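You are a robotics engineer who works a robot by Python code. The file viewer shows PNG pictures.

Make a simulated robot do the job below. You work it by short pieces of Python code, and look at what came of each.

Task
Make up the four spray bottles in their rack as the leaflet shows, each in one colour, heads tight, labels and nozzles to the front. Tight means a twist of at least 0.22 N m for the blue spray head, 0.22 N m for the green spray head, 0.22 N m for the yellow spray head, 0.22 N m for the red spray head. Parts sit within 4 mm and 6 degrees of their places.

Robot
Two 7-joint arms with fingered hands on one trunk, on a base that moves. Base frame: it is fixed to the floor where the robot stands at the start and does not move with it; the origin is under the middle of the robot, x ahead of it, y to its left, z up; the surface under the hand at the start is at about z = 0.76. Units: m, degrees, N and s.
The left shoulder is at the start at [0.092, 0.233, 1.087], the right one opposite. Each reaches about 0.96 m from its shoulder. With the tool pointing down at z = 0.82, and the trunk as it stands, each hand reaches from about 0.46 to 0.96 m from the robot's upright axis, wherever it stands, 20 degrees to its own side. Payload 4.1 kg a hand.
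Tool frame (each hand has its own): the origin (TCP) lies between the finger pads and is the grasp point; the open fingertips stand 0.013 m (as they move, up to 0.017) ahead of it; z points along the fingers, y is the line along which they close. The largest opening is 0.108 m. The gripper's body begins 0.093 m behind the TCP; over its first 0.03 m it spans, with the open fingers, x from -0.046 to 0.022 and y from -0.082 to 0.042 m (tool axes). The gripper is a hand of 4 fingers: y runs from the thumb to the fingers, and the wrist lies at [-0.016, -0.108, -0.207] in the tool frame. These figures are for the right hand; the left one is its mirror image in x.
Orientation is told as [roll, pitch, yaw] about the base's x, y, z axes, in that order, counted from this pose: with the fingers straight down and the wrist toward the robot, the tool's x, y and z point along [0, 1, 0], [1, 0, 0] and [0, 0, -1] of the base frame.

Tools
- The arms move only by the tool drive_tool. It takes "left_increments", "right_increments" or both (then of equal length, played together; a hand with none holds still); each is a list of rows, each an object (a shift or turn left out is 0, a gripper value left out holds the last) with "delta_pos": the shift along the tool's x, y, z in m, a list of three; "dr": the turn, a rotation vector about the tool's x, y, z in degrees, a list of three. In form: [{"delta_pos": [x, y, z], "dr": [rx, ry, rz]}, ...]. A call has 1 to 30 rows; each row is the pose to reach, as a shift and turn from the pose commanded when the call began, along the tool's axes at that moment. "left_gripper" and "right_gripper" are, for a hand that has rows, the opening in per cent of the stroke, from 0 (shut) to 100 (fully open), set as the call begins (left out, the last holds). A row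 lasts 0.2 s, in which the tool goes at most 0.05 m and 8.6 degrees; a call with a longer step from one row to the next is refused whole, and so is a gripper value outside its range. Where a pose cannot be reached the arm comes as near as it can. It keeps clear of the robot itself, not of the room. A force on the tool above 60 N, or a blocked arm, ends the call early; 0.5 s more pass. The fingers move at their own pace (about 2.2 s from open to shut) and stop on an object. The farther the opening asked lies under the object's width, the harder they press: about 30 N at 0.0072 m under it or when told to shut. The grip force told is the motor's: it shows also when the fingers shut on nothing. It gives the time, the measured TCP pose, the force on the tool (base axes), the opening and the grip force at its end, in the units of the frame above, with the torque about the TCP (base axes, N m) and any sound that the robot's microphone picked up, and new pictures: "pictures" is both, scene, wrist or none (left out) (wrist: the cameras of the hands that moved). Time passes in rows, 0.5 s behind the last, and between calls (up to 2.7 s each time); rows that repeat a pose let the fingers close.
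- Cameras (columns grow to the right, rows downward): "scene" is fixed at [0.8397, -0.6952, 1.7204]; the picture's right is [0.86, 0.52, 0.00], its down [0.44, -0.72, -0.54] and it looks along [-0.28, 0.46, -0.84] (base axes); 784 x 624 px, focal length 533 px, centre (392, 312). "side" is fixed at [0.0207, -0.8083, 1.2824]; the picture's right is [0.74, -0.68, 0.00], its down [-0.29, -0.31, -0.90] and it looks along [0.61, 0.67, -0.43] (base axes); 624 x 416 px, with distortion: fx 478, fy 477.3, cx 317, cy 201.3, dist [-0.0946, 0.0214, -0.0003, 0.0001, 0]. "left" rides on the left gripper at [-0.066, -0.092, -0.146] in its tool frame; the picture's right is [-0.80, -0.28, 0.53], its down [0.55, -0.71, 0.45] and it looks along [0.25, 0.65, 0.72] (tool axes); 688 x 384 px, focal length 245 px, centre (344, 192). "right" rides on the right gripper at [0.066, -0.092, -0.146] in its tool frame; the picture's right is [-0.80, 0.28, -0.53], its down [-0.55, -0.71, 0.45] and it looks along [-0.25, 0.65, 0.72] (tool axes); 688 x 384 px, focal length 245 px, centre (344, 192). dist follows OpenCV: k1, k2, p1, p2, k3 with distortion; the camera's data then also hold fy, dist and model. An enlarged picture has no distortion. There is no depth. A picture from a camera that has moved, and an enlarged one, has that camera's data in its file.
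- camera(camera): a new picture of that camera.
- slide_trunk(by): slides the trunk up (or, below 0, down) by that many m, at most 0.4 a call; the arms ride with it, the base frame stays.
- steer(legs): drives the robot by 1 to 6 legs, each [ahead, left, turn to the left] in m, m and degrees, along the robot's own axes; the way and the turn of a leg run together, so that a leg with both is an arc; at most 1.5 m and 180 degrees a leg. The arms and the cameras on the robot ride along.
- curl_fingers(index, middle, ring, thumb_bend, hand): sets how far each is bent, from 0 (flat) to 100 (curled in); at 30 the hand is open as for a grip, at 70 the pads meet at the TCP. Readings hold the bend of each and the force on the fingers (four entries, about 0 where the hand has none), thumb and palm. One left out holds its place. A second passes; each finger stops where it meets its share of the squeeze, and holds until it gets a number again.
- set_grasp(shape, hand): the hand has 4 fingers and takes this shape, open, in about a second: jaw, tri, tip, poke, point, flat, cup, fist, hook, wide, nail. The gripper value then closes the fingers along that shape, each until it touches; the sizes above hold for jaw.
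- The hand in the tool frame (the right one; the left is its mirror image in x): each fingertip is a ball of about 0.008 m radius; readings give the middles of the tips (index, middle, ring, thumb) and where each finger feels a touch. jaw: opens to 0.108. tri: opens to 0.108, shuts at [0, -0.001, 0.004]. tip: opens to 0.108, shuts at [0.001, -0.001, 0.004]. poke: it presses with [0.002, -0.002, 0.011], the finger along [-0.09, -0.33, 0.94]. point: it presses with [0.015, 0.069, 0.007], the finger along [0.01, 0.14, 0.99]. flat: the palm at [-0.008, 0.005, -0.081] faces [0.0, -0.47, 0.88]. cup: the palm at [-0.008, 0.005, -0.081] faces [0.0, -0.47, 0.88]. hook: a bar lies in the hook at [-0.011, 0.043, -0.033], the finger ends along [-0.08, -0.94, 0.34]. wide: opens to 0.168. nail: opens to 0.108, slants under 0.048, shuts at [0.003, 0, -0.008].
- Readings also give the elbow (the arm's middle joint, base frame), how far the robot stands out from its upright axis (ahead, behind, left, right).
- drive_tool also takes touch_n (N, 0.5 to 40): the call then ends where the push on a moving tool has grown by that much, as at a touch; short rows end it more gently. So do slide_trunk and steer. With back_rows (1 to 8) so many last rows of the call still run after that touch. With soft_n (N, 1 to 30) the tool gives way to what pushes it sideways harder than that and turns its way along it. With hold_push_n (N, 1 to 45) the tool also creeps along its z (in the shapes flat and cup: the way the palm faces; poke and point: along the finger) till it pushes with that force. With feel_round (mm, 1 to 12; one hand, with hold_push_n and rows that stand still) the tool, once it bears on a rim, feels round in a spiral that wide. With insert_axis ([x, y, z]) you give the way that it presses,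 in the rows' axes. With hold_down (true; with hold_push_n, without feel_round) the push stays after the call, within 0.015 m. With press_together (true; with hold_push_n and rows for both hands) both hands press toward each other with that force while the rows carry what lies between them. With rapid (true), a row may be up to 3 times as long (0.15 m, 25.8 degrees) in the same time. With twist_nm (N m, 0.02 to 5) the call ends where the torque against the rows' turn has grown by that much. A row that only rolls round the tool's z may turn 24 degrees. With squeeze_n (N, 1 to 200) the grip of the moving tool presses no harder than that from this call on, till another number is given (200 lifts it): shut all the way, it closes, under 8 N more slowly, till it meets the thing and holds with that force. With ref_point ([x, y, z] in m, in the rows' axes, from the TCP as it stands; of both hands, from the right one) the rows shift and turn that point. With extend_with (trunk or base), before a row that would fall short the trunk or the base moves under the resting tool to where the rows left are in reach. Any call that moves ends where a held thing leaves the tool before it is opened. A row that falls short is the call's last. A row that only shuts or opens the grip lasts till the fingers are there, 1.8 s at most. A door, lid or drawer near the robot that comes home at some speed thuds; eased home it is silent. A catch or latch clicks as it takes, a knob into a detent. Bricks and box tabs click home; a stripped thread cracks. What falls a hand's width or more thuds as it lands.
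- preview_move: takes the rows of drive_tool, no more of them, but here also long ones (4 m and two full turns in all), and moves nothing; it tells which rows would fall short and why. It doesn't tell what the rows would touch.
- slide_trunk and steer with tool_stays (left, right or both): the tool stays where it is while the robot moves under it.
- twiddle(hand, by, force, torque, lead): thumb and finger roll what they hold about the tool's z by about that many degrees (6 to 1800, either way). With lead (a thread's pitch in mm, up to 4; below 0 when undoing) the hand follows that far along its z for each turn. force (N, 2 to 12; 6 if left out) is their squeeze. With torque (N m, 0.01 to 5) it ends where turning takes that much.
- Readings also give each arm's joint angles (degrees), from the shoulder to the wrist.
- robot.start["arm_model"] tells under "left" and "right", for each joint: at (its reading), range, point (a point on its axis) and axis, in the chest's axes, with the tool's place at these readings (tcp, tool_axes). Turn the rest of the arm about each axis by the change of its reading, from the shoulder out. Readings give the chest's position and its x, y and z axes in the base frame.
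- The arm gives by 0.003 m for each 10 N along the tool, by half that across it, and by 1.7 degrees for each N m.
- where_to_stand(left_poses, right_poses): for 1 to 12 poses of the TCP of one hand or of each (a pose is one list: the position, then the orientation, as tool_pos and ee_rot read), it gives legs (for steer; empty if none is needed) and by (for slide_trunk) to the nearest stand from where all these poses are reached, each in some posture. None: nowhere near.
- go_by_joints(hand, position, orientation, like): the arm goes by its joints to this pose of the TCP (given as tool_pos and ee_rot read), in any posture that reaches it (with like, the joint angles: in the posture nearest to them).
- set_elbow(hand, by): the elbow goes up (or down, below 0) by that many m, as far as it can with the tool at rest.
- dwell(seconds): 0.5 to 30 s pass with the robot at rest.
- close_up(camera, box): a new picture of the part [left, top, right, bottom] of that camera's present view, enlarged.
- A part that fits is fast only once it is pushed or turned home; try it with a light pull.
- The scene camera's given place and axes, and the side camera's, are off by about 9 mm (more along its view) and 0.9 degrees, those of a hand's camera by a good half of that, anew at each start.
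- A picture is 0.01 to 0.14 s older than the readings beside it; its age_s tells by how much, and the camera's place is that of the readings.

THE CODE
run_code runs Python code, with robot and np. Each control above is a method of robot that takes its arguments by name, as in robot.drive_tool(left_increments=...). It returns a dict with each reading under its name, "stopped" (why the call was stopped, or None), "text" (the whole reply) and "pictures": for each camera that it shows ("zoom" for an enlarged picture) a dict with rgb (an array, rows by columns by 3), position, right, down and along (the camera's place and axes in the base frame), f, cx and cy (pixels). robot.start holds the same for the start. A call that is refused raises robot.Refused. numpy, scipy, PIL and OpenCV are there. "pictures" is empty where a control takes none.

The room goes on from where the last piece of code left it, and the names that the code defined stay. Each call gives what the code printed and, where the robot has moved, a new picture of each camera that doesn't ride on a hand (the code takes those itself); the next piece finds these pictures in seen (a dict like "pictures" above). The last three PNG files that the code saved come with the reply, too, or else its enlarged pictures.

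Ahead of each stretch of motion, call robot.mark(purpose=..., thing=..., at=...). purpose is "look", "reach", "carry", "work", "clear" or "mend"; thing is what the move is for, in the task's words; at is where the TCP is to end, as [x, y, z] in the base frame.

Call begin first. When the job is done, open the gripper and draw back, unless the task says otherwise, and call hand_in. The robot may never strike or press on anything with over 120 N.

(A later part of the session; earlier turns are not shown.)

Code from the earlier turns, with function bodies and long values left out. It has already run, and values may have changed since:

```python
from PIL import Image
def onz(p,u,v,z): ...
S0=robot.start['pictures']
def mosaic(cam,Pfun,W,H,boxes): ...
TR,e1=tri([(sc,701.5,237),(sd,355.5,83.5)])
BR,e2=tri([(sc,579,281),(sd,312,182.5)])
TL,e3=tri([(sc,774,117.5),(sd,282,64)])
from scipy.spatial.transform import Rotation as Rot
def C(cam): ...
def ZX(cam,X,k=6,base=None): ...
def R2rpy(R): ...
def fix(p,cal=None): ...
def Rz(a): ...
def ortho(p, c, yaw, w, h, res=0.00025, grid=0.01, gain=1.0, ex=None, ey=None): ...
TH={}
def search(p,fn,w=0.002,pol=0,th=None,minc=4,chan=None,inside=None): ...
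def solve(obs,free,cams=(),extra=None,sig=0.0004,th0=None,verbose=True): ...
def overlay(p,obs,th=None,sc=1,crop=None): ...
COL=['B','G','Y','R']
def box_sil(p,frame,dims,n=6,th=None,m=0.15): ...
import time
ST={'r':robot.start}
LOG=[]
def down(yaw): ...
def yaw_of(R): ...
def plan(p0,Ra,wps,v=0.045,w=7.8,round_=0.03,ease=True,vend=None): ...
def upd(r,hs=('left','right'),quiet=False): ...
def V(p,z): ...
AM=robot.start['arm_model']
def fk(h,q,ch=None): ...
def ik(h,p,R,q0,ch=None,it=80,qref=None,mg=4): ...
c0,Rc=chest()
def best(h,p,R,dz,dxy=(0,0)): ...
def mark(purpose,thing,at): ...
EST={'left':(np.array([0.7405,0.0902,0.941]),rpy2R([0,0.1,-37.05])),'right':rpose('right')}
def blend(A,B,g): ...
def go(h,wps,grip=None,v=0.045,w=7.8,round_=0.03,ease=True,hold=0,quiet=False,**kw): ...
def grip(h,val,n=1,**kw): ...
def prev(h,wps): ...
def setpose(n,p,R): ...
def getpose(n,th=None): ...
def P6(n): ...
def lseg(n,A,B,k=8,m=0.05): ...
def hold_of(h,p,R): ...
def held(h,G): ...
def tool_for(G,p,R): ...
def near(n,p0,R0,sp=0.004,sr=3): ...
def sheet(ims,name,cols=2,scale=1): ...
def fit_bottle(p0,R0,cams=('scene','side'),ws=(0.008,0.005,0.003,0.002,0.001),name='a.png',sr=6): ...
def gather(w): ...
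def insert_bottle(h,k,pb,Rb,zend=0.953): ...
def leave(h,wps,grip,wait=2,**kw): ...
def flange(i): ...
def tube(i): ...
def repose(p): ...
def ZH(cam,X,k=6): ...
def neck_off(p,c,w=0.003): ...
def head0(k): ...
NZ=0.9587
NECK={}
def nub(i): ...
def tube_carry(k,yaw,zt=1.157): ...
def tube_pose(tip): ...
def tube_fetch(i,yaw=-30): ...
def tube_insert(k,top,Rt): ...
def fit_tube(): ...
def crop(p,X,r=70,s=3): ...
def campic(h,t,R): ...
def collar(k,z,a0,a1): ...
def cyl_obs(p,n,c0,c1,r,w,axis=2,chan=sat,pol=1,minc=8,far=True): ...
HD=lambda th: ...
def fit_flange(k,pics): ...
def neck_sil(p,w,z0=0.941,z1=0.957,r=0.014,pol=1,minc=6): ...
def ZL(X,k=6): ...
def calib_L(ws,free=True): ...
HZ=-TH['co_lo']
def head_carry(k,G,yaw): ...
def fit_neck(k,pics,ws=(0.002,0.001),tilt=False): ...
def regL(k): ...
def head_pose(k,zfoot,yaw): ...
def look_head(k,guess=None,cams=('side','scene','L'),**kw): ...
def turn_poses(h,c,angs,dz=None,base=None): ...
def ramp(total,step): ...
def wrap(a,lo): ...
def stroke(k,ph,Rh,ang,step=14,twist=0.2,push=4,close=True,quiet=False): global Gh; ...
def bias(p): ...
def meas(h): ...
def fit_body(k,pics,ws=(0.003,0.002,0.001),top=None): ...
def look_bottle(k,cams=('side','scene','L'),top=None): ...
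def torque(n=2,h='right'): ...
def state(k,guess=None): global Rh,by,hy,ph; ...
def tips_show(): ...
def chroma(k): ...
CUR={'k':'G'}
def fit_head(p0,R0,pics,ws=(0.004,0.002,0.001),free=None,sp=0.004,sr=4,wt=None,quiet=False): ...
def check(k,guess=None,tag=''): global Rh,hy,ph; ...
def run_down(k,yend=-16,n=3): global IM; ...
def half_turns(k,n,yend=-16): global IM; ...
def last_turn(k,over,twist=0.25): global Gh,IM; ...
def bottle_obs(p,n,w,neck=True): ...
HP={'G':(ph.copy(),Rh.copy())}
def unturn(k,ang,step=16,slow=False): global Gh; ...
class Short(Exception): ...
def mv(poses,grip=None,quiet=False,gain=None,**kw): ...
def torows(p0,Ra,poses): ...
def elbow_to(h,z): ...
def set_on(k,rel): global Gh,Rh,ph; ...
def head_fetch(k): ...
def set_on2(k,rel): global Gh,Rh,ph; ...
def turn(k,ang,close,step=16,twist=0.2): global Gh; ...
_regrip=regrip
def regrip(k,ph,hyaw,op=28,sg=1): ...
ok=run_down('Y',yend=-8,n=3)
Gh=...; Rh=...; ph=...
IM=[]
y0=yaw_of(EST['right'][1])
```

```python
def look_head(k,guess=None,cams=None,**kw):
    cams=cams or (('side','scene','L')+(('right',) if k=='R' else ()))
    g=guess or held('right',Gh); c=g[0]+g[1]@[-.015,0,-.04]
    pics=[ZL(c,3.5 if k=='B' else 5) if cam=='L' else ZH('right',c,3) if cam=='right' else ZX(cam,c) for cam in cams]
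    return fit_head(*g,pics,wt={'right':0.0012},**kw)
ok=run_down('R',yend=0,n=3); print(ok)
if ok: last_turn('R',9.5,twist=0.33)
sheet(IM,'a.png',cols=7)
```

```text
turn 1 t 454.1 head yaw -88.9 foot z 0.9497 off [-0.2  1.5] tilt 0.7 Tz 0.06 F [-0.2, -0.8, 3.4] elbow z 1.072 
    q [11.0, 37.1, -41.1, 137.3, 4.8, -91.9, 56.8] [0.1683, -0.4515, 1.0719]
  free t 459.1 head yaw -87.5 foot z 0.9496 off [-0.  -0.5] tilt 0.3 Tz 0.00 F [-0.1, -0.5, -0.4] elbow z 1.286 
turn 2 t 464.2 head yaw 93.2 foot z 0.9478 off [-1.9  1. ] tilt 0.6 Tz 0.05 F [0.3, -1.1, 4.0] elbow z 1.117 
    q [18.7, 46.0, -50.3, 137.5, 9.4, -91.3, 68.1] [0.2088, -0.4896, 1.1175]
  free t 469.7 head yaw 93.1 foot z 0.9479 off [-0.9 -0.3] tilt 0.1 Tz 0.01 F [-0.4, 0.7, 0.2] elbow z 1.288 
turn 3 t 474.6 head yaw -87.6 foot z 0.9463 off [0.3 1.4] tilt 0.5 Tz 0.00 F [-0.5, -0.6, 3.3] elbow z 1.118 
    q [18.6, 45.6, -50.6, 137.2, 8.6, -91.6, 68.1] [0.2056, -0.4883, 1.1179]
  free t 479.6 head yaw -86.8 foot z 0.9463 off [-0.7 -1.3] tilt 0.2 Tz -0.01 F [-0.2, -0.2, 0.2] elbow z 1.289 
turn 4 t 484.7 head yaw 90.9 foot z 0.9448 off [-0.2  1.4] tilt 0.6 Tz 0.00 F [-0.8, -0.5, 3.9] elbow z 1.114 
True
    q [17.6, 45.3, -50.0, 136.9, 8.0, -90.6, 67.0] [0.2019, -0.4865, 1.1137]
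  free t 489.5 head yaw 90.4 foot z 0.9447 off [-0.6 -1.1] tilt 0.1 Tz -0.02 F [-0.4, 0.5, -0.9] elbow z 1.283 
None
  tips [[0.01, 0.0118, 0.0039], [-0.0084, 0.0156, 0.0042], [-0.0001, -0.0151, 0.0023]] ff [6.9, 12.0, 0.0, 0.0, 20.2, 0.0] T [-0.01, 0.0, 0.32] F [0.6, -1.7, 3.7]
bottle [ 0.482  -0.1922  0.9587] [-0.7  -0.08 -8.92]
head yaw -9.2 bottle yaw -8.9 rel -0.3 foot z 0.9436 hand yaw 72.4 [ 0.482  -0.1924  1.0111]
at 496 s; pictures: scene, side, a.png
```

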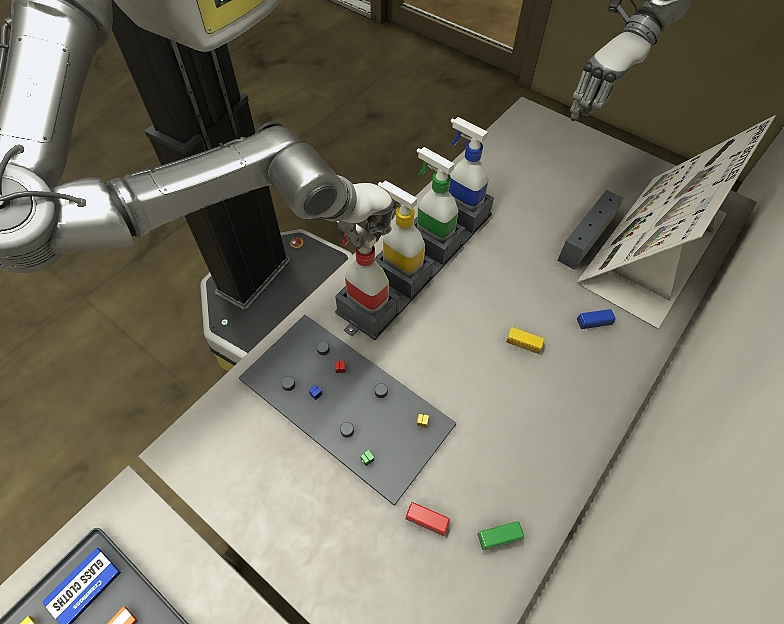

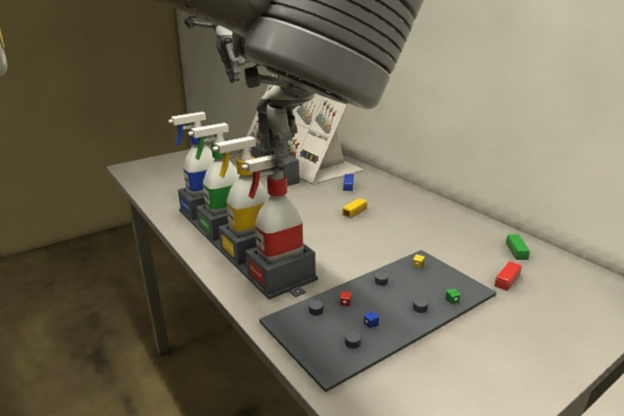

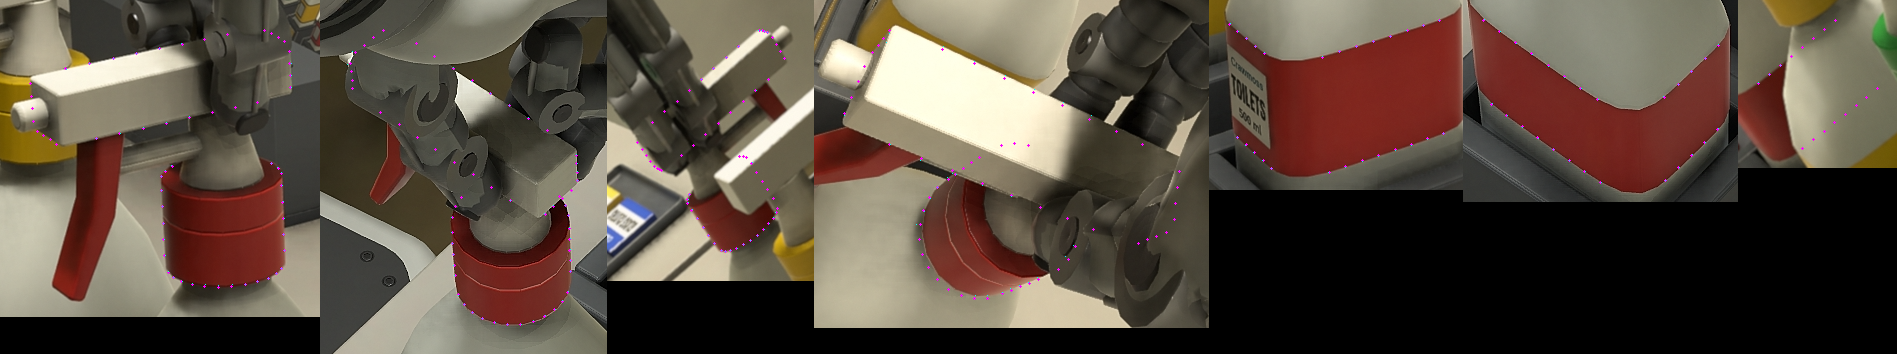

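```python
HP['R']=(ph.copy(),Rh.copy())
TBZ=0.7612
def sc0(u,v,z): return onz(fix(S0['scene']),u,v,z)
cv_px={'R':((409,509),(447,522)),'G':((481,538),(520,528)),'Y':((543,343),(509,332)),'B':((581,319),(612,314))}  # closed end, open end (top face)
TH.update(cv_L=0.036,cv_W=0.0135,cv_H=0.021,cv_z=TBZ+0.021)
for k,(A,B) in cv_px.items():
    A=sc0(*A,0.782);B=sc0(*B,0.782); c=(A+B)/2; y=np.degrees(np.arctan2(*(A-B)[1::-1]))
    TH.update({'c'+k+'_x':c[0],'c'+k+'_y':c[1],'c'+k+'_yaw':y}); print(k,c,y,np.linalg.norm(A-B))
def cframe(k): return lambda th:(np.array([th['c'+k+'_x'],th['c'+k+'_y'],th['cv_z']]),Rz(th['c'+k+'_yaw']))
CD=lambda th:((-th['cv_L'],-th['cv_W'],-th['cv_H']),(th['cv_L'],th['cv_W'],0))
PC={(k,cam):ZX(cam,cframe(k)(TH)[0]) for k in COL for cam in('scene','side')}
for w in(0.005,0.003,0.0015,0.001):
    O=[]
    for (k,cam),p in PC.items():
        fs,c=box_sil(p,cframe(k),CD,4,m=0.2)
        for fn,(ax,ss) in fs:
            if k=='Y' and ax==1 and ss==(0,0): continue
            O.append(search(p,fn,w,1,chan=chroma(k),inside=c,minc=5))
    solve([o for o in O if len(o['idx'])],['c'+k+s for k in COL for s in('_x','_y','_yaw')]+(['cv_L','cv_W','cv_H','cv_z'] if w<0.004 else []))
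print({k:round(float(v),4) for k,v in TH.items() if k[:2] in('cv','cB','cG','cY','cR')})
sheet([overlay(p,O,crop=25) for p in PC.values()],'a.png',cols=4,scale=1.3)
```

```text
R [ 0.792  -0.4954  0.782 ] -167.2630798859115 0.06634985410143224
G [ 0.9083 -0.4577  0.782 ] -135.7899873782557 0.06806552641178958
Y [ 0.7959 -0.0889  0.782 ] 9.72072672733502 0.07060956753305878
B [0.9024 0.0349 0.782 ] -138.36352211436613 0.06886094073232962
n 241 median |e| mm 0.545 p90 2.255
n 247 median |e| mm 0.190 p90 0.509
n 239 median |e| mm 0.157 p90 0.382
n 238 median |e| mm 0.139 p90 0.375
{'cv_L': 0.035, 'cv_W': 0.0129, 'cv_H': 0.0219, 'cv_z': 0.7831, 'cR_x': 0.7939, 'cR_y': -0.4983, 'cR_yaw': -172.4632, 'cG_x': 0.9109, 'cG_y': -0.4586, 'cG_yaw': -134.9772, 'cY_x': 0.797, 'cY_y': -0.0896, 'cY_yaw': 7.729, 'cB_x': 0.9047, 'cB_y': 0.0362, 'cB_yaw': -139.4391}
at 496 s; pictures: a.png
```

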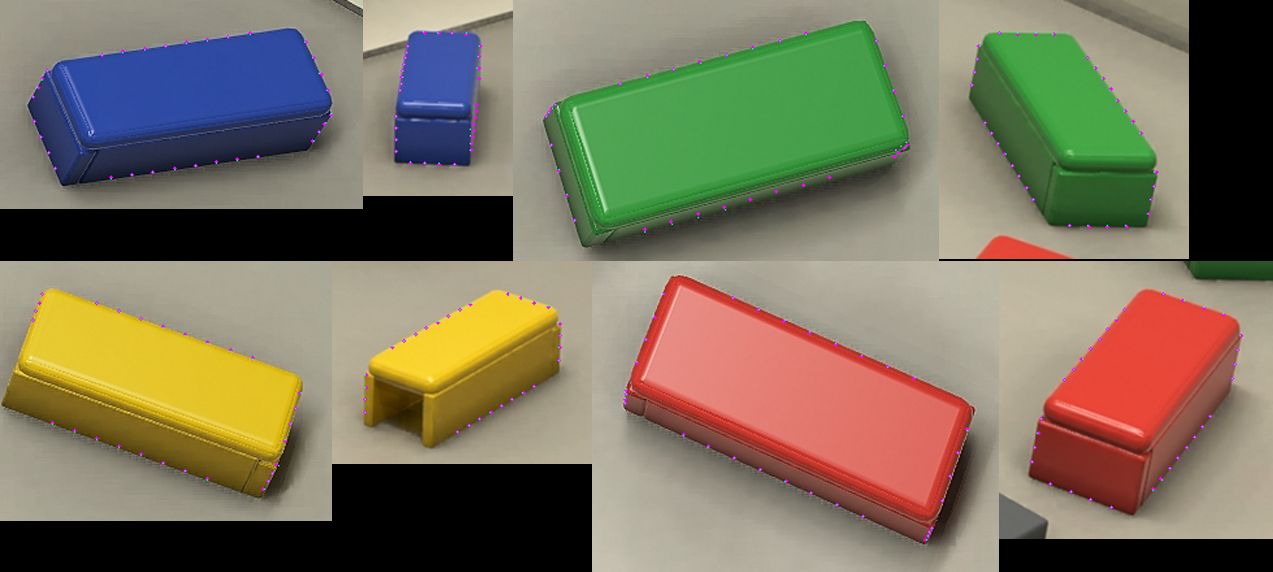

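```python
o,R=cframe('Y')(TH); ims=[]
ims.append(ortho(PC['Y','side'],o+R@[-0.035,0,-0.011],0,0.036,0.03,0.00008,grid=0.002,ex=np.array([0,0,1.]),ey=R[:,1],gain=1.3))
ims.append(ortho(PC['Y','scene'],o+R@[0.02,-0.013,-0.011],0,0.044,0.03,0.00008,grid=0.002,ex=np.array([0,0,1.]),ey=-R[:,0],gain=1.5))
o,R=cframe('B')(TH)
ims.append(ortho(PC['B','scene'],o+R@[0.02,0.013,-0.011],0,0.044,0.03,0.00008,grid=0.002,ex=np.array([0,0,1.]),ey=-R[:,0],gain=2))
sheet(ims,'a.png',cols=3)
pl=[p for p in [ZH('left',np.array([0.87,0.12,0.79]),6)]]
def Pf(u,v): return TL+np.outer((u/4.0+990)/1400,TR-TL)+np.outer((v/4.0+745)/1000,BR-TR)
im=mosaic('scene',Pf,1400,520,[[570,200,700,304]]); Image.fromarray(im).save('b.png')
```

```text
at 496 s; pictures: a.png, b.png
```

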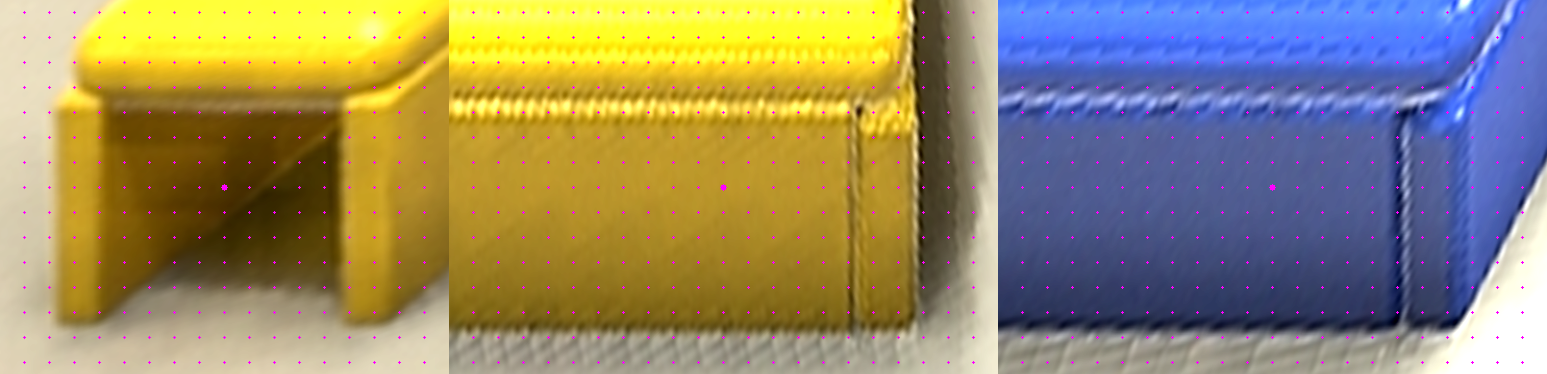

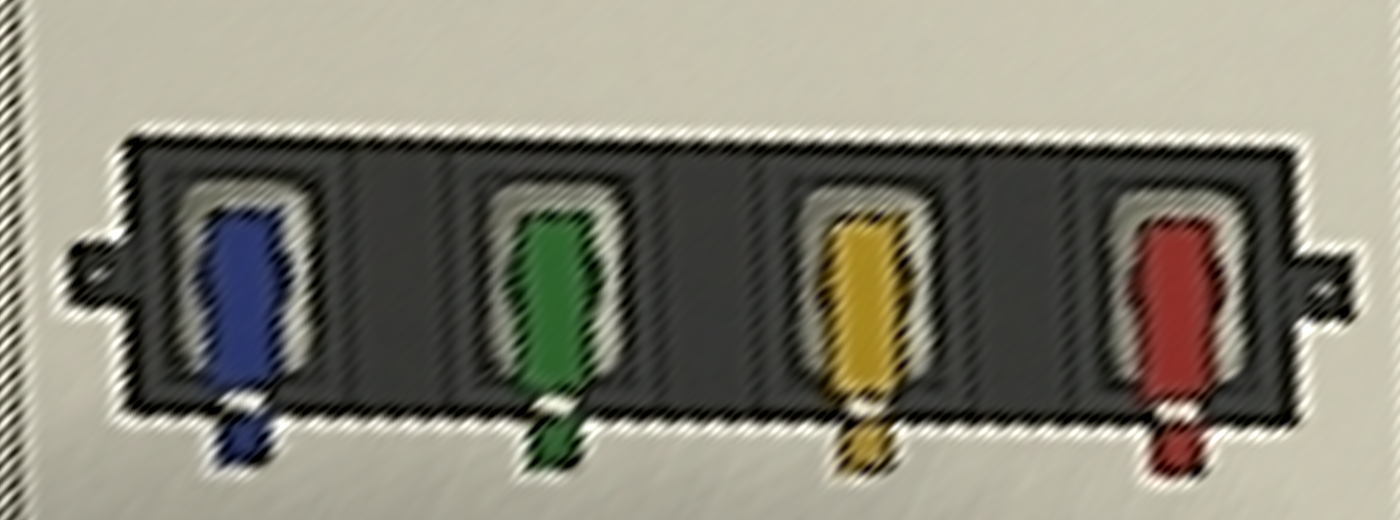

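```python
def cov(k): return np.array([TH['c'+k+'_x'],TH['c'+k+'_y'],TH['cv_z']]),Rz(TH['c'+k+'_yaw'])
def cov_goal(k):
    p,R=HP[k]; R=Rz(Rot.from_matrix(R).as_euler('xyz',degrees=True)[2]); return p+R@[-0.0104,0,0.004],R
def cov_tool(p,R,side,lean,dz=-0.006):
    # side=+1: hand yaw = cover yaw+90; lean>0: wrist toward the closed end
    return p+[0,0,dz],R@Rot.from_euler('y',lean,degrees=True).as_matrix()@down(90*side)
SEEDS=[[70,40,-60,90,70,-80,60],[70,30,-90,90,90,-80,0],[60,30,-80,100,60,-90,120],[50,40,-60,60,100,-60,-60]]
import itertools
def marg(h,p,R,dz,dx,dy=0):
    b_=best(h,p,R,dz,(dx,dy)); return -1 if b_[0] else int(-b_[1])
t0=time.time()
for dx,dz in((0,0.0),(0.08,0.1),(0.12,0.1),(0.12,0.2),(0.16,0.2)):
    print('dx',dx,'dz',dz)
    for h,k,side in(('right','R',1),('right','G',1),('right','B',1),('right','Y',1),('left','B',1)):
        print('   ',h,k,[(lean,marg(h,*cov_tool(*cov(k),side,lean),dz,dx),marg(h,*cov_tool(*cov_goal(k),side,lean),dz,dx)) for lean in((0,20) if k!='Y' else (0,))])
print(time.time()-t0)
```

```text
dx 0 dz 0.0
    right R [(0, 31, 12), (20, 34, 25)]
    right G [(0, -1, 21), (20, 28, 34)]
    right B [(0, -1, 35), (20, -1, 44)]
    right Y [(0, -1, 13)]
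    left B [(0, -1, 9), (20, 28, 17)]
dx 0.08 dz 0.1
    right R [(0, 30, -1), (20, 32, 7)]
    right G [(0, 45, 4), (20, 57, 15)]
    right B [(0, -1, 19), (20, 23, 29)]
    right Y [(0, 44, -1)]
    left B [(0, 41, 1), (20, 46, 14)]
dx 0.12 dz 0.1
    right R [(0, 27, -1), (20, 29, 1)]
    right G [(0, 52, -1), (20, 66, 8)]
    right B [(0, 13, 14), (20, 27, 22)]
    right Y [(0, 50, -1)]
    left B [(0, 50, -1), (20, 51, 10)]
dx 0.12 dz 0.2
    right R [(0, 32, -1), (20, 41, 1)]
    right G [(0, 44, 1), (20, 53, 10)]
    right B [(0, -1, 16), (20, 19, 24)]
    right Y [(0, 49, 1)]
    left B [(0, 40, -1), (20, 43, 4)]
dx 0.16 dz 0.2
    right R [(0, 29, 3), (20, 39, 13)]
    right G [(0, 57, 1), (20, 65, 4)]
    right B [(0, -1, 11), (20, 22, 18)]
    right Y [(0, 56, -1)]
    left B [(0, 48, -1), (20, 48, 6)]
4.772582530975342
at 496 s; pictures: none, as the robot has not moved
```

```python
def obst():
    pts=[]
    for k in COL:
        p,R=HP[k]
        for x in(-0.07,-0.035,0,0.025): pts.append(p+R@[x,0,-0.006])
        for z in(0.93,0.87): pts.append(V(p,z))
    return np.array(pts)
OB=obst()
def segd(A,B,X):
    d=B-A; t=np.clip((X-A)@d/(d@d),0,1); return np.linalg.norm(X-A-t[:,None]*d,axis=1).min()
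def clear(h,q,ch=None):
    x,R,pts,_=fk(h,q,ch)
    return min(segd(pts[1],pts[3],OB)-0.065,segd(pts[3],pts[3]+1e-4,OB)-0.085,segd(pts[3],pts[5],OB)-0.055,segd(pts[5],pts[6],OB)-0.065)-0.013
def swivel(h,p,R,ch,n=7):
    lo,hi=np.array(AM[h]['range']).T; out=[]
    for s_ in SEEDS:
        q,e,el=ik(h,p,R,s_,ch,40,mg=1)
        if e<0.002: break
    else: return []
    for j3 in np.linspace(-115,-25,n):
        qr=q.copy(); qr[2]=j3
        q2,e,el=ik(h,p,R,qr,ch,25,qref=qr,mg=1)
        if e<0.002 and q2[5]<-15: out.append((int(min((q2-lo).min(),(hi-q2).min())),round(clear(h,q2,ch),3),q2,el))
    return out
def summary(h,p,R,dx,dy,dz):
    o=swivel(h,p,R,(c0+[dx,dy,dz],Rc),5)
    if not o: return '--'
    g=[x for x in o if x[0]>=5]
    return '%d/%d m%d c%.0f..%.0f'%(len(g),len(o),max(x[0] for x in o),100*min(x[1] for x in o),100*max(x[1] for x in o))
for dx,dy,dz in((0.1,0,0.2),(0.13,0,0.25),(0.16,0,0.3),(0.13,0.06,0.25)):
    print(dx,dy,dz)
    for h,k,side,lean in(('right','R',1,20),('right','G',1,20),('right','B',1,20),('left','B',1,20),('right','Y',1,0),('left','Y',-1,0),('left','Y',-1,15)):
        print('   ',h,k,lean,summary(h,*cov_tool(*cov(k),side,lean),dx,dy,dz),'|',summary(h,*cov_tool(*cov_goal(k),side,lean),dx,dy,dz))
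```

```text
0.1 0 0.2
    right R 20 5/5 m41 c16..19 | 0/5 m4 c10..10
    right G 20 5/5 m47 c12..18 | 5/5 m14 c8..8
    right B 20 5/5 m17 c-2..0 | 5/5 m28 c2..8
    left B 20 5/5 m41 c-3..4 | 0/5 m2 c9..9
    right Y 0 5/5 m46 c1..8 | 0/2 m1 c10..10
    left Y 0 5/5 m32 c-3..3 | 5/5 m8 c9..10
    left Y 15 -- | 5/5 m17 c8..9
0.13 0 0.25
    right R 20 5/5 m45 c15..19 | 0/5 m1 c10..10
    right G 20 5/5 m45 c12..19 | 5/5 m12 c8..8
    right B 20 5/5 m14 c1..2 | 5/5 m26 c3..8
    left B 20 5/5 m40 c-2..5 | 0/5 m1 c9..9
    right Y 0 5/5 m47 c3..10 | 0/3 m1 c10..10
    left Y 0 5/5 m31 c-1..6 | 5/5 m6 c9..10
    left Y 15 -- | 5/5 m14 c8..9
0.16 0 0.3
    right R 20 5/5 m51 c14..19 | 0/4 m1 c10..10
    right G 20 5/5 m40 c12..18 | 5/5 m11 c8..8
    right B 20 4/4 m11 c5..5 | 5/5 m25 c4..8
    left B 20 5/5 m37 c-0..6 | --
    right Y 0 5/5 m46 c5..12 | 0/4 m2 c10..10
    left Y 0 5/5 m29 c1..8 | 5/5 m7 c9..10
    left Y 15 -- | 5/5 m14 c9..9
0.13 0.06 0.25
    right R 20 5/5 m52 c12..18 | 5/5 m5 c10..10
    right G 20 5/5 m34 c8..13 | 5/5 m8 c8..8
    right B 20 5/5 m28 c-4..2 | 5/5 m19 c2..8
    left B 20 5/5 m31 c-1..5 | 0/5 m3 c9..9
    right Y 0 5/5 m50 c2..9 | --
    left Y 0 5/5 m15 c4..5 | 5/5 m13 c9..10
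    left Y 15 -- | 5/5 m21 c9..9
at 496 s; pictures: none, as the robot has not moved
```

```python
for dx,dy,dz in((0.16,0,0.3),(0.15,-0.04,0.3),(0.14,-0.05,0.28),(0.17,-0.08,0.3)):
    print(dx,dy,dz)
    for h,k,side,lean in(('right','R',1,22),('right','G',1,15),('right','G',1,22),('right','B',1,22),('right','Y',1,0),('right','Y',1,20),('left','Y',-1,0),('left','Y',-1,8)):
        print('   ',h,k,lean,summary(h,*cov_tool(*cov(k),side,lean),dx,dy,dz),'|',summary(h,*cov_tool(*cov_goal(k),side,lean),dx,dy,dz))
print('dx 0:',[summary('right',*cov_tool(*cov_goal(k),1,l),0,0,0.3) for k,l in(('R',0),('Y',0))],summary('right',*cov_tool(*cov('R'),1,0),0.16,0,0.3))
```

```text
0.16 0 0.3
    right R 22 5/5 m50 c14..19 | 0/5 m2 c9..9
    right G 15 5/5 m41 c12..18 | 5/5 m9 c9..9
    right G 22 5/5 m40 c12..18 | 5/5 m12 c8..8
    right B 22 5/5 m11 c3..4 | 5/5 m26 c4..8
    right Y 0 5/5 m46 c5..12 | 0/4 m2 c10..10
    right Y 20 -- | 0/5 m2 c8..8
    left Y 0 5/5 m29 c1..8 | 5/5 m7 c9..10
    left Y 8 -- | 5/5 m10 c9..9
0.15 -0.04 0.3
    right R 22 5/5 m49 c15..19 | 0/5 m2 c9..9
    right G 15 5/5 m42 c13..20 | 5/5 m14 c9..9
    right G 22 5/5 m41 c14..20 | 5/5 m17 c8..8
    right B 22 -- | 5/5 m33 c4..8
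    right Y 0 5/5 m39 c6..12 | 1/5 m5 c10..10
    right Y 20 -- | 5/5 m5 c8..8
    left Y 0 5/5 m34 c1..7 | 0/5 m4 c9..10
    left Y 8 -- | 5/5 m8 c9..9
0.14 -0.05 0.28
    right R 22 5/5 m46 c16..20 | 0/5 m2 c9..9
    right G 15 5/5 m46 c14..21 | 5/5 m15 c8..9
    right G 22 5/5 m45 c15..22 | 5/5 m18 c8..8
    right B 22 -- | 5/5 m34 c4..8
    right Y 0 5/5 m39 c5..11 | 1/5 m7 c10..10
    right Y 20 -- | 5/5 m6 c8..8
    left Y 0 5/5 m36 c-0..7 | 0/5 m3 c9..10
    left Y 8 5/5 m25 c5..7 | 5/5 m7 c9..9
0.17 -0.08 0.3
    right R 22 5/5 m45 c16..20 | 0/5 m1 c9..9
    right G 15 5/5 m52 c17..25 | 5/5 m16 c8..9
    right G 22 5/5 m51 c18..25 | 5/5 m19 c8..8
    right B 22 -- | 5/5 m35 c5..8
    right Y 0 5/5 m39 c7..14 | 1/5 m5 c10..10
    right Y 20 -- | 5/5 m5 c8..8
    left Y 0 5/5 m42 c-0..8 | 0/5 m4 c10..10
    left Y 8 5/5 m37 c1..7 | 0/5 m2 c9..9
dx 0: ['5/5 m14 c10..10', '5/5 m17 c10..10'] 5/5 m42 c14..20
at 496 s; pictures: none, as the robot has not moved
```

```python
print('wall foot',sc0(530,612,TBZ),sc0(640,430,TBZ))
def cov_tool(p,R,side,lean,dz=-0.005):
    Rt=R@Rot.from_euler('y',lean,degrees=True).as_matrix()@down(90*side)
    return p+[0,0,dz]+Rt@[0,0.0008,0]-V(Rt@[0,0,0.004],0),Rt
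g,Rg=cov_tool(*cov('G'),1,20); p,R=EST['right']; FW=0.16
w1=g+[-FW,0,0.075]
wps=[(V(p,1.05),R),(p+[0.07,-0.07,0.04],blend((p,R),(w1,Rg),0.3)[1]),(w1,Rg)]
txt=prev('right',wps); print(txt)
if 'every row' in txt:
    mark('reach','green cover',g)
    leave('right',wps,45,wait=1); print(ST['r']['right_elbow'])
    CUR['k']='R'; IM=[]
    for k in COL:
        CUR['k']=k; HP[k]=look_head(k,HP[k],cams=('side','scene','L'))
    sheet(IM,'a.png',cols=6,scale=0.8)
```

```text
wall foot [ 0.9983 -0.535   0.7612] [ 1.0586 -0.1506  0.7612]
every row is in reach
right pos [ 0.7474 -0.4629  0.8496] rot [20.0, 0.4, -45.4] F [0.1, 0.3, 0.2] T [0.04, 0.04, -0.02] w 0.0489 gf 0.0 ff [0.0, 0.0, 0.0, 0.0, 0.0, 0.0]
t 501.5 stopped: None ["right joints allow a turn about the tool's z of: [60.0, -40.0]"]
  est [ 0.7474 -0.4626  0.8504] [ 19.95   0.36 -45.36] meas-tgt [-3.8 -3.  -3.4] fk-est [-1.8  2.4  2.3] q [26.7, 33.0, -23.9, 61.3, 13.3, -45.0, 75.6]
[0.2733, -0.4216, 1.1025]
n 100 median |e| mm 0.287 p90 0.734
head top [0.5278 0.1618 1.012 ] rpy [ 0.73  0.36 -8.53] collar foot [0.5275 0.1627 0.9445] vs guess [ 0.8 -0.3  0.3]
n 102 median |e| mm 0.240 p90 0.569
head top [0.5124 0.0434 1.0119] rpy [ 0.64  0.14 -9.38] collar foot [0.5124 0.0442 0.9444] vs guess [-0.5 -0.6  0.5]
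n 99 median |e| mm 0.170 p90 0.545
head top [ 0.4971 -0.0752  1.0117] rpy [ 0.31  0.06 -7.42] collar foot [ 0.4971 -0.0748  0.9443] vs guess [ 1.8 -1.3 -0. ]
n 87 median |e| mm 0.125 p90 0.322
head top [ 0.4821 -0.1936  1.0112] rpy [ 0.14  0.21 -7.86] collar foot [ 0.4819 -0.1934  0.9438] vs guess [ 0.1 -1.2  0.1]
at 502 s; pictures: scene, side, a.png
```

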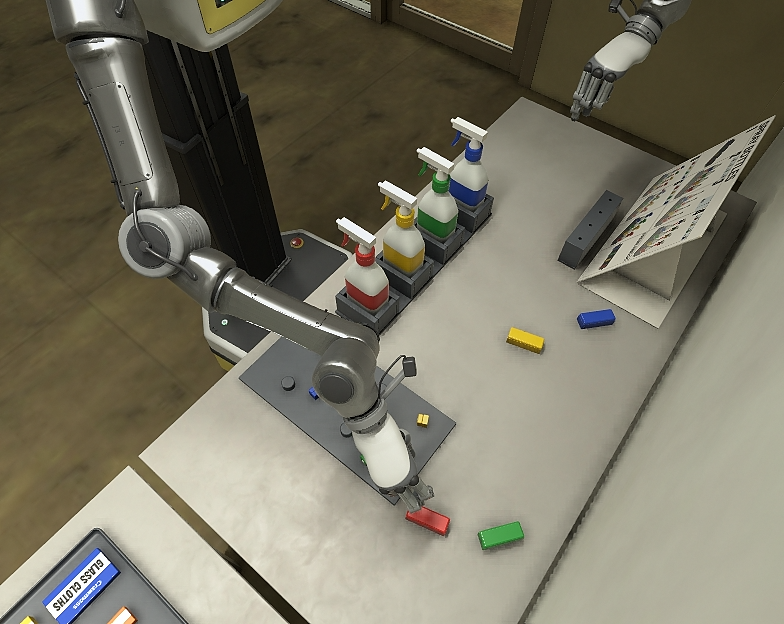

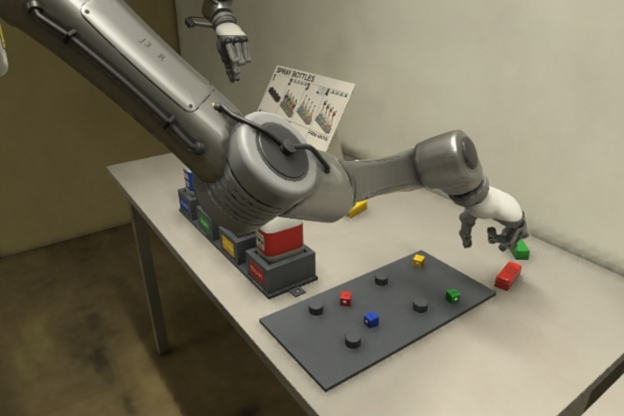

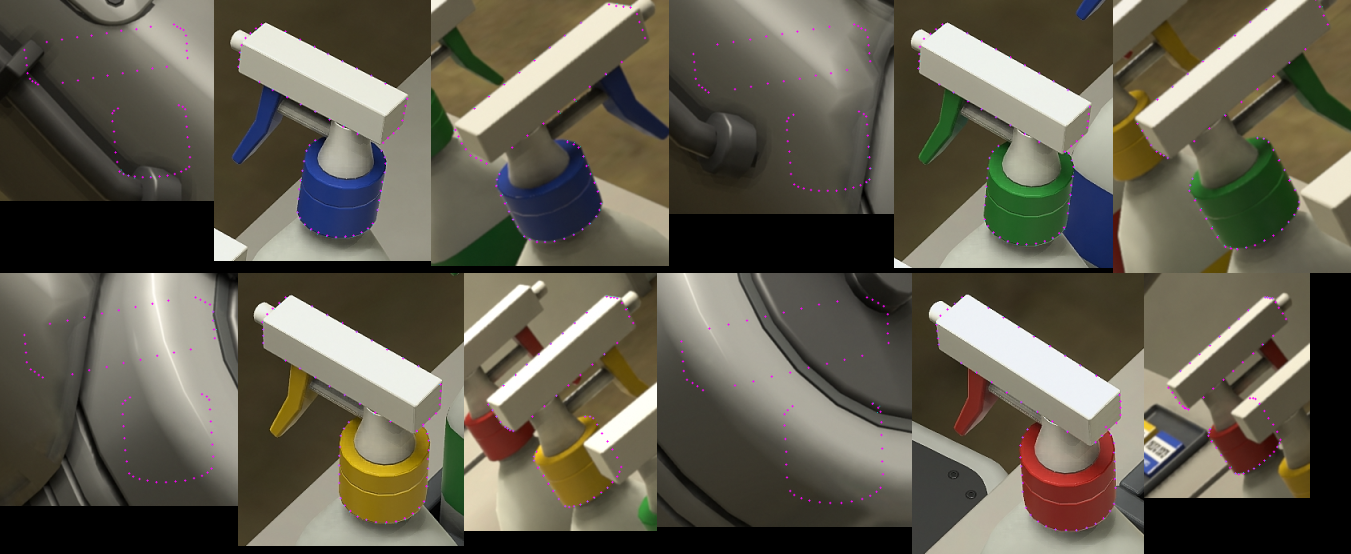

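```python
def relocate(hs=('right',)):
    for h in hs: EST[h]=meas(h)
r=upd(robot.steer(legs=[[FW,0,0]],tool_stays='left')); print(r['robot x, y, heading'],r['chest position'],r['right_elbow'],r['left_joint angles'])
relocate(); print(EST['right'][0],R2rpy(EST['right'][1]),'left moved',(meas('left')[0]-EST['left'][0])*1000,R2rpy(meas('left')[1])-R2rpy(EST['left'][1]))
CDo=lambda th:((-th['cv_L'],-th['cv_W'],-th['cv_H']),(th['cv_L'],th['cv_W'],0))
def fit_cover(k,p0,R0,pics,ws=(0.004,0.002,0.001),free=None,sp=0.004,sr=4,wt=None,quiet=False):
    setpose('o',p0,R0)
    for w in ws:
        O=[]
        for p in pics:
            fs,c=box_sil(p,lambda th:getpose('o',th),CDo,4,m=0.15)
            for fn,(ax,ss) in fs:
                if ax==1 and ss==(0,0): continue
                o=search(p,fn,w,1,chan=chroma(k),inside=c,minc=5); o['s']=(wt or {}).get(p['cam'],0.0003); O.append(o)
        solve([o for o in O if len(o['idx'])],free or P6('o'),extra=near('o',p0,R0,sp,sr),verbose=(w==ws[-1] and not quiet))
    p,R=getpose('o'); IM.extend([overlay(q,O,crop=30) for q in pics])
    if not quiet: print('cover',p,'rpy',Rot.from_matrix(R).as_euler('xyz',degrees=True).round(2),'vs guess',((p-p0)*1000).round(1))
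    return p,R
IM=[]; fit_cover('G',*cov('G'),[ZH('right',cov('G')[0],4)],free=['o_x','o_y','o_yaw'],ws=(0.006,0.003,0.001),sp=0.01)
IM+=[C('right')]; sheet(IM,'a.png')
```

```text
left pos [0.6997 0.2595 1.0599] rot [0.0, -14.9, -104.7] F [0.8, 0.2, 0.0] T [0.01, 0.04, 0.01] w 0.0263 gf 0.0 ff [0.0, 0.0, 0.0, 0.1, 0.0, 0.0]
right pos [ 0.9078 -0.4595  0.8494] rot [19.9, 0.2, -45.4] F [0.1, -0.1, -0.7] T [0.01, 0.01, 0.02] w 0.0489 gf 0.1 ff [0.0, 0.0, 0.0, 0.0, 0.1, 0.1]
t 505.2 stopped: None []
[0.1618, 0.0021, -0.1] [0.1668, -0.001, 1.3765] [0.4316, -0.4242, 1.1038] [58.5, 71.4, -67.7, 98.7, 138.2, -62.7, -84.7]
[ 0.908  -0.4606  0.8499] [ 19.8939   0.1132 -45.3387] left moved [-0.6979  0.1018 -0.7457] [-0.0352  0.1803  0.2454]
n 20 median |e| mm 0.082 p90 0.135
cover [ 0.911  -0.4599  0.7831] rpy [   0.      0.   -135.54] vs guess [ 0.1 -1.3  0. ]
at 505 s; pictures: scene, side, a.png
```

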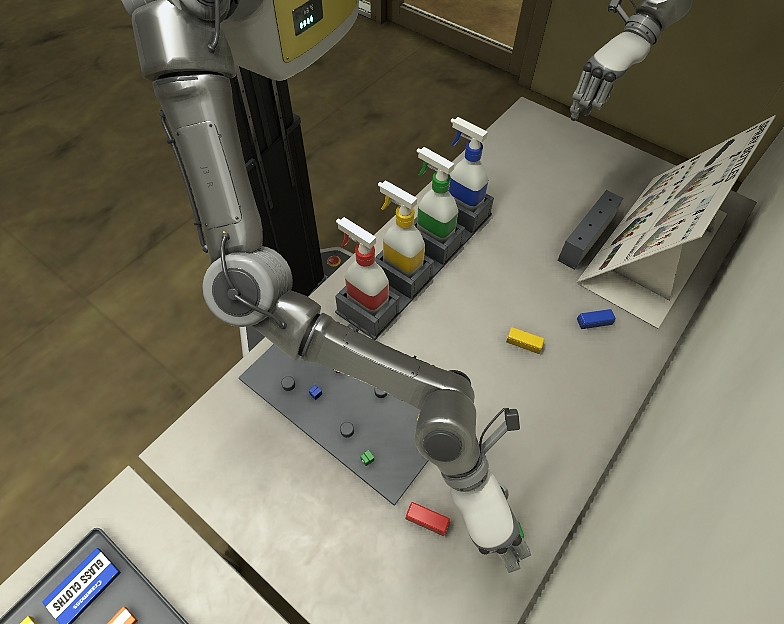

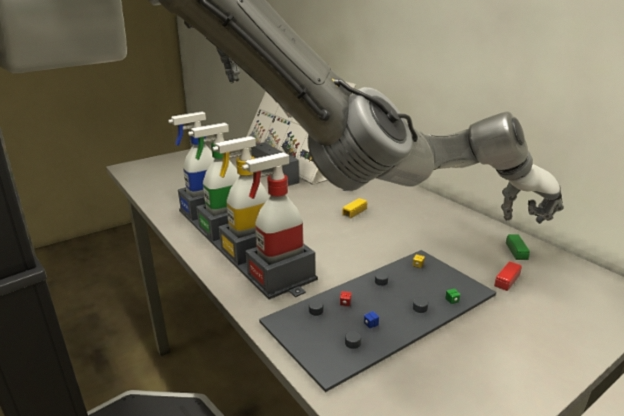

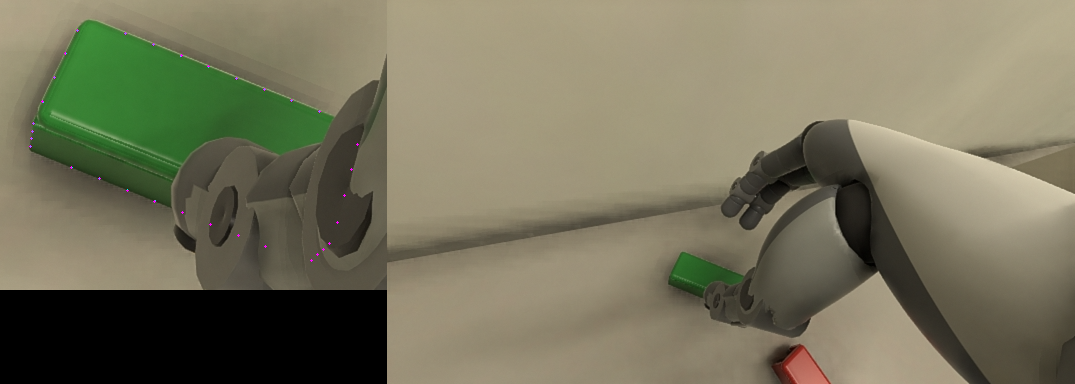

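```python
def cover_grab(k,g,Rg):
    CUR['k']=k
    r=grip('right',0,n=3,squeeze_n=20,quiet=True); tips_show(); print(r['right_width'],r.get('right_touch'))
    if r['right_finger forces'][4]<8:
        r=upd(robot.dwell(seconds=0.5),quiet=True); tips_show()
    return r['right_finger forces'][4]>6 and r['right_width']>0.015
g=g+[0,-0.0005,0]
ps=plan(*EST['right'],[(g+[0,0,0.012],Rg)],v=0.035)
mv({'right':ps},quiet=True)
r=mv({'right':[(g+[0,0,z],Rg) for z in(0.007,0.003,0)]},touch_n=3)
IM=[]; pc_,Rc_=fit_cover('G',*cov('G'),[ZH('right',cov('G')[0],3)],free=['o_x','o_y','o_yaw'])
print('in tool',EST['right'][1].T@(pc_-EST['right'][0]))
ok=cover_grab('G',g,Rg)
pc_,Rc_=fit_cover('G',*cov('G'),[ZH('right',cov('G')[0],3),ZX('side',cov('G')[0])])
IM.append(crop(ZX('side',g),g,150,1.3)); sheet(IM,'a.png',cols=4)
```

```text
right pos [ 0.9115 -0.4601  0.7791] rot [19.9, 0.1, -44.8] F [0.2, -0.3, 0.6] T [0.0, 0.01, -0.02] w 0.0489 gf 0.1 ff [0.1, 0.0, 0.1, 0.0, 0.0, 0.0]
t 508.0 stopped: None ["right joints allow a turn about the tool's z of: [30.0, -30.0]"]
  est [ 0.9106 -0.4605  0.7783] [ 19.98   0.02 -44.95] meas-tgt [0.6 0.8 1.4] fk-est [-1.2  0.8  4.4] q [31.4, 27.1, -26.9, 39.9, 11.4, -29.7, 75.8]
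Traceback (most recent call last):
  File "code106", line 12, in <module>
    IM=[]; pc_,Rc_=fit_cover('G',*cov('G'),[ZH('right',cov('G')[0],3)],free=['o_x','o_y','o_yaw'])
                   ~~~~~~~~~^^^^^^^^^^^^^^^^^^^^^^^^^^^^^^^^^^^^^^^^^^^^^^^^^^^^^^^^^^^^^^^^^^^^^^
  File "code105", line 16, in fit_cover
    solve([o for o in O if len(o['idx'])],free or P6('o'),extra=near('o',p0,R0,sp,sr),verbose=(w==ws[-1] and not quiet))
    ~~~~~^^^^^^^^^^^^^^^^^^^^^^^^^^^^^^^^^^^^^^^^^^^^^^^^^^^^^^^^^^^^^^^^^^^^^^^^^^^^^^^^^^^^^^^^^^^^^^^^^^^^^^^^^^^^^^^
  File "code12", line 59, in solve
    e=np.concatenate([eres(o,th0,CAL) for o in obs]); print('n',len(e),'median |e| mm %.3f'%(1000*np.median(abs(e))),'p90 %.3f'%(1000*np.percentile(abs(e),90)))
ValueError: need at least one array to concatenate
at 508 s; pictures: scene, side, 1193_zoom.png
```

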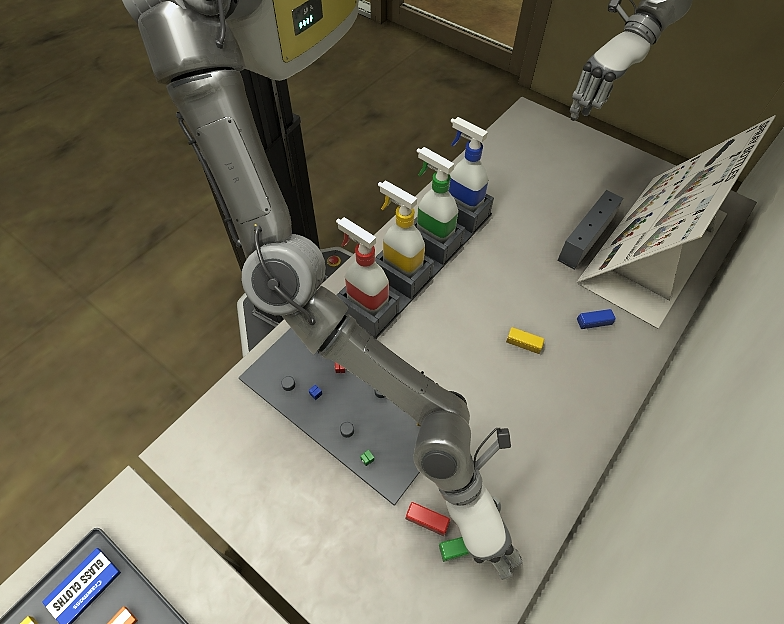

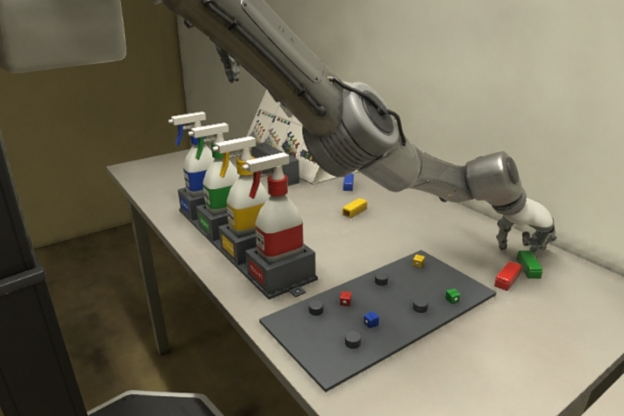

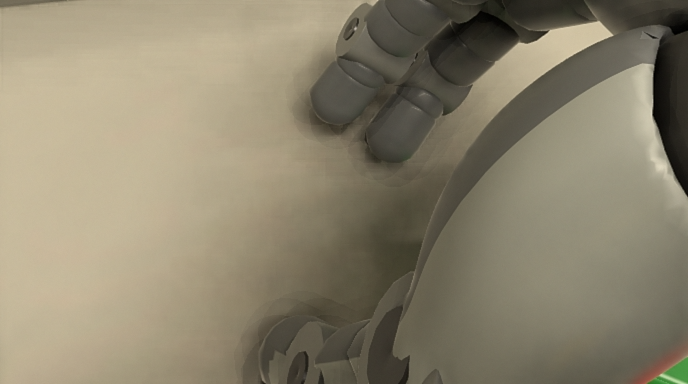

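```python
for r in LOG[-4:]:
    ex=[l for l in r['text'].split('\n') if not l.startswith(('left_','right_','t:','trunk travel','robot x','stands out','chest ','at '))]
    print(r['t'],r['right_tool_pos'],r['right_ee_rot'],r['right_wrist_force'],r['right_width'],r['right_finger forces'],r['right_fingertips'],r['right_bend'],r['right_joint angles'],r.get('right_touch'),ex)
c=np.array([0.88,-0.48,0.79])
sheet([ZX('side',c,5),ZX('scene',c,5)],'a.png'); sheet([seen['side']],'b.png')
```

```text
501.5 [0.7474, -0.4629, 0.8496] [20.0, 0.4, -45.4] [0.1, 0.3, 0.2] 0.0489 [0.0, 0.0, 0.0, 0.0, 0.0, 0.0] [[0.01, 0.0325, 0.004], [-0.0096, 0.0324, 0.0041], [-0.0267, -0.0084, -0.059], [-0.0027, -0.0322, 0.0032]] [52.0, 52.0, 95.0, 51.0] [26.7, 33.0, -23.9, 61.3, 13.3, -45.0, 75.6] None ["right joints allow a turn about the tool's z of: [60.0, -40.0]"]
505.2 [0.9078, -0.4595, 0.8494] [19.9, 0.2, -45.4] [0.1, -0.1, -0.7] 0.0489 [0.0, 0.0, 0.0, 0.0, 0.1, 0.1] [[0.01, 0.0325, 0.004], [-0.0096, 0.0324, 0.0041], [-0.0267, -0.0084, -0.059], [-0.0027, -0.0322, 0.0032]] [52.0, 52.0, 95.0, 51.0] [26.9, 33.5, -25.2, 61.1, 13.3, -44.6, 76.8] None []
506.3 [0.9088, -0.4589, 0.7903] [19.8, 0.1, -45.4] [-0.6, 0.7, 0.1] 0.0489 [0.1, 0.0, 0.0, 0.0, 0.1, 0.1] [[0.01, 0.0325, 0.004], [-0.0096, 0.0324, 0.0041], [-0.0267, -0.0084, -0.059], [-0.0027, -0.0322, 0.0032]] [52.0, 52.0, 95.0, 51.0] [30.1, 28.2, -26.4, 44.5, 10.9, -32.9, 76.6] None ["right joints allow a turn about the tool's z of: [40.0, -30.0]"]
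508.0 [0.9115, -0.4601, 0.7791] [19.9, 0.1, -44.8] [0.2, -0.3, 0.6] 0.0489 [0.1, 0.0, 0.1, 0.0, 0.0, 0.0] [[0.01, 0.0325, 0.004], [-0.0096, 0.0324, 0.0041], [-0.0267, -0.0084, -0.059], [-0.0027, -0.0322, 0.0032]] [52.0, 52.0, 95.0, 51.0] [31.4, 27.1, -26.9, 39.9, 11.4, -29.7, 75.8] None ["right joints allow a turn about the tool's z of: [30.0, -30.0]"]
at 508 s; pictures: a.png, b.png
```

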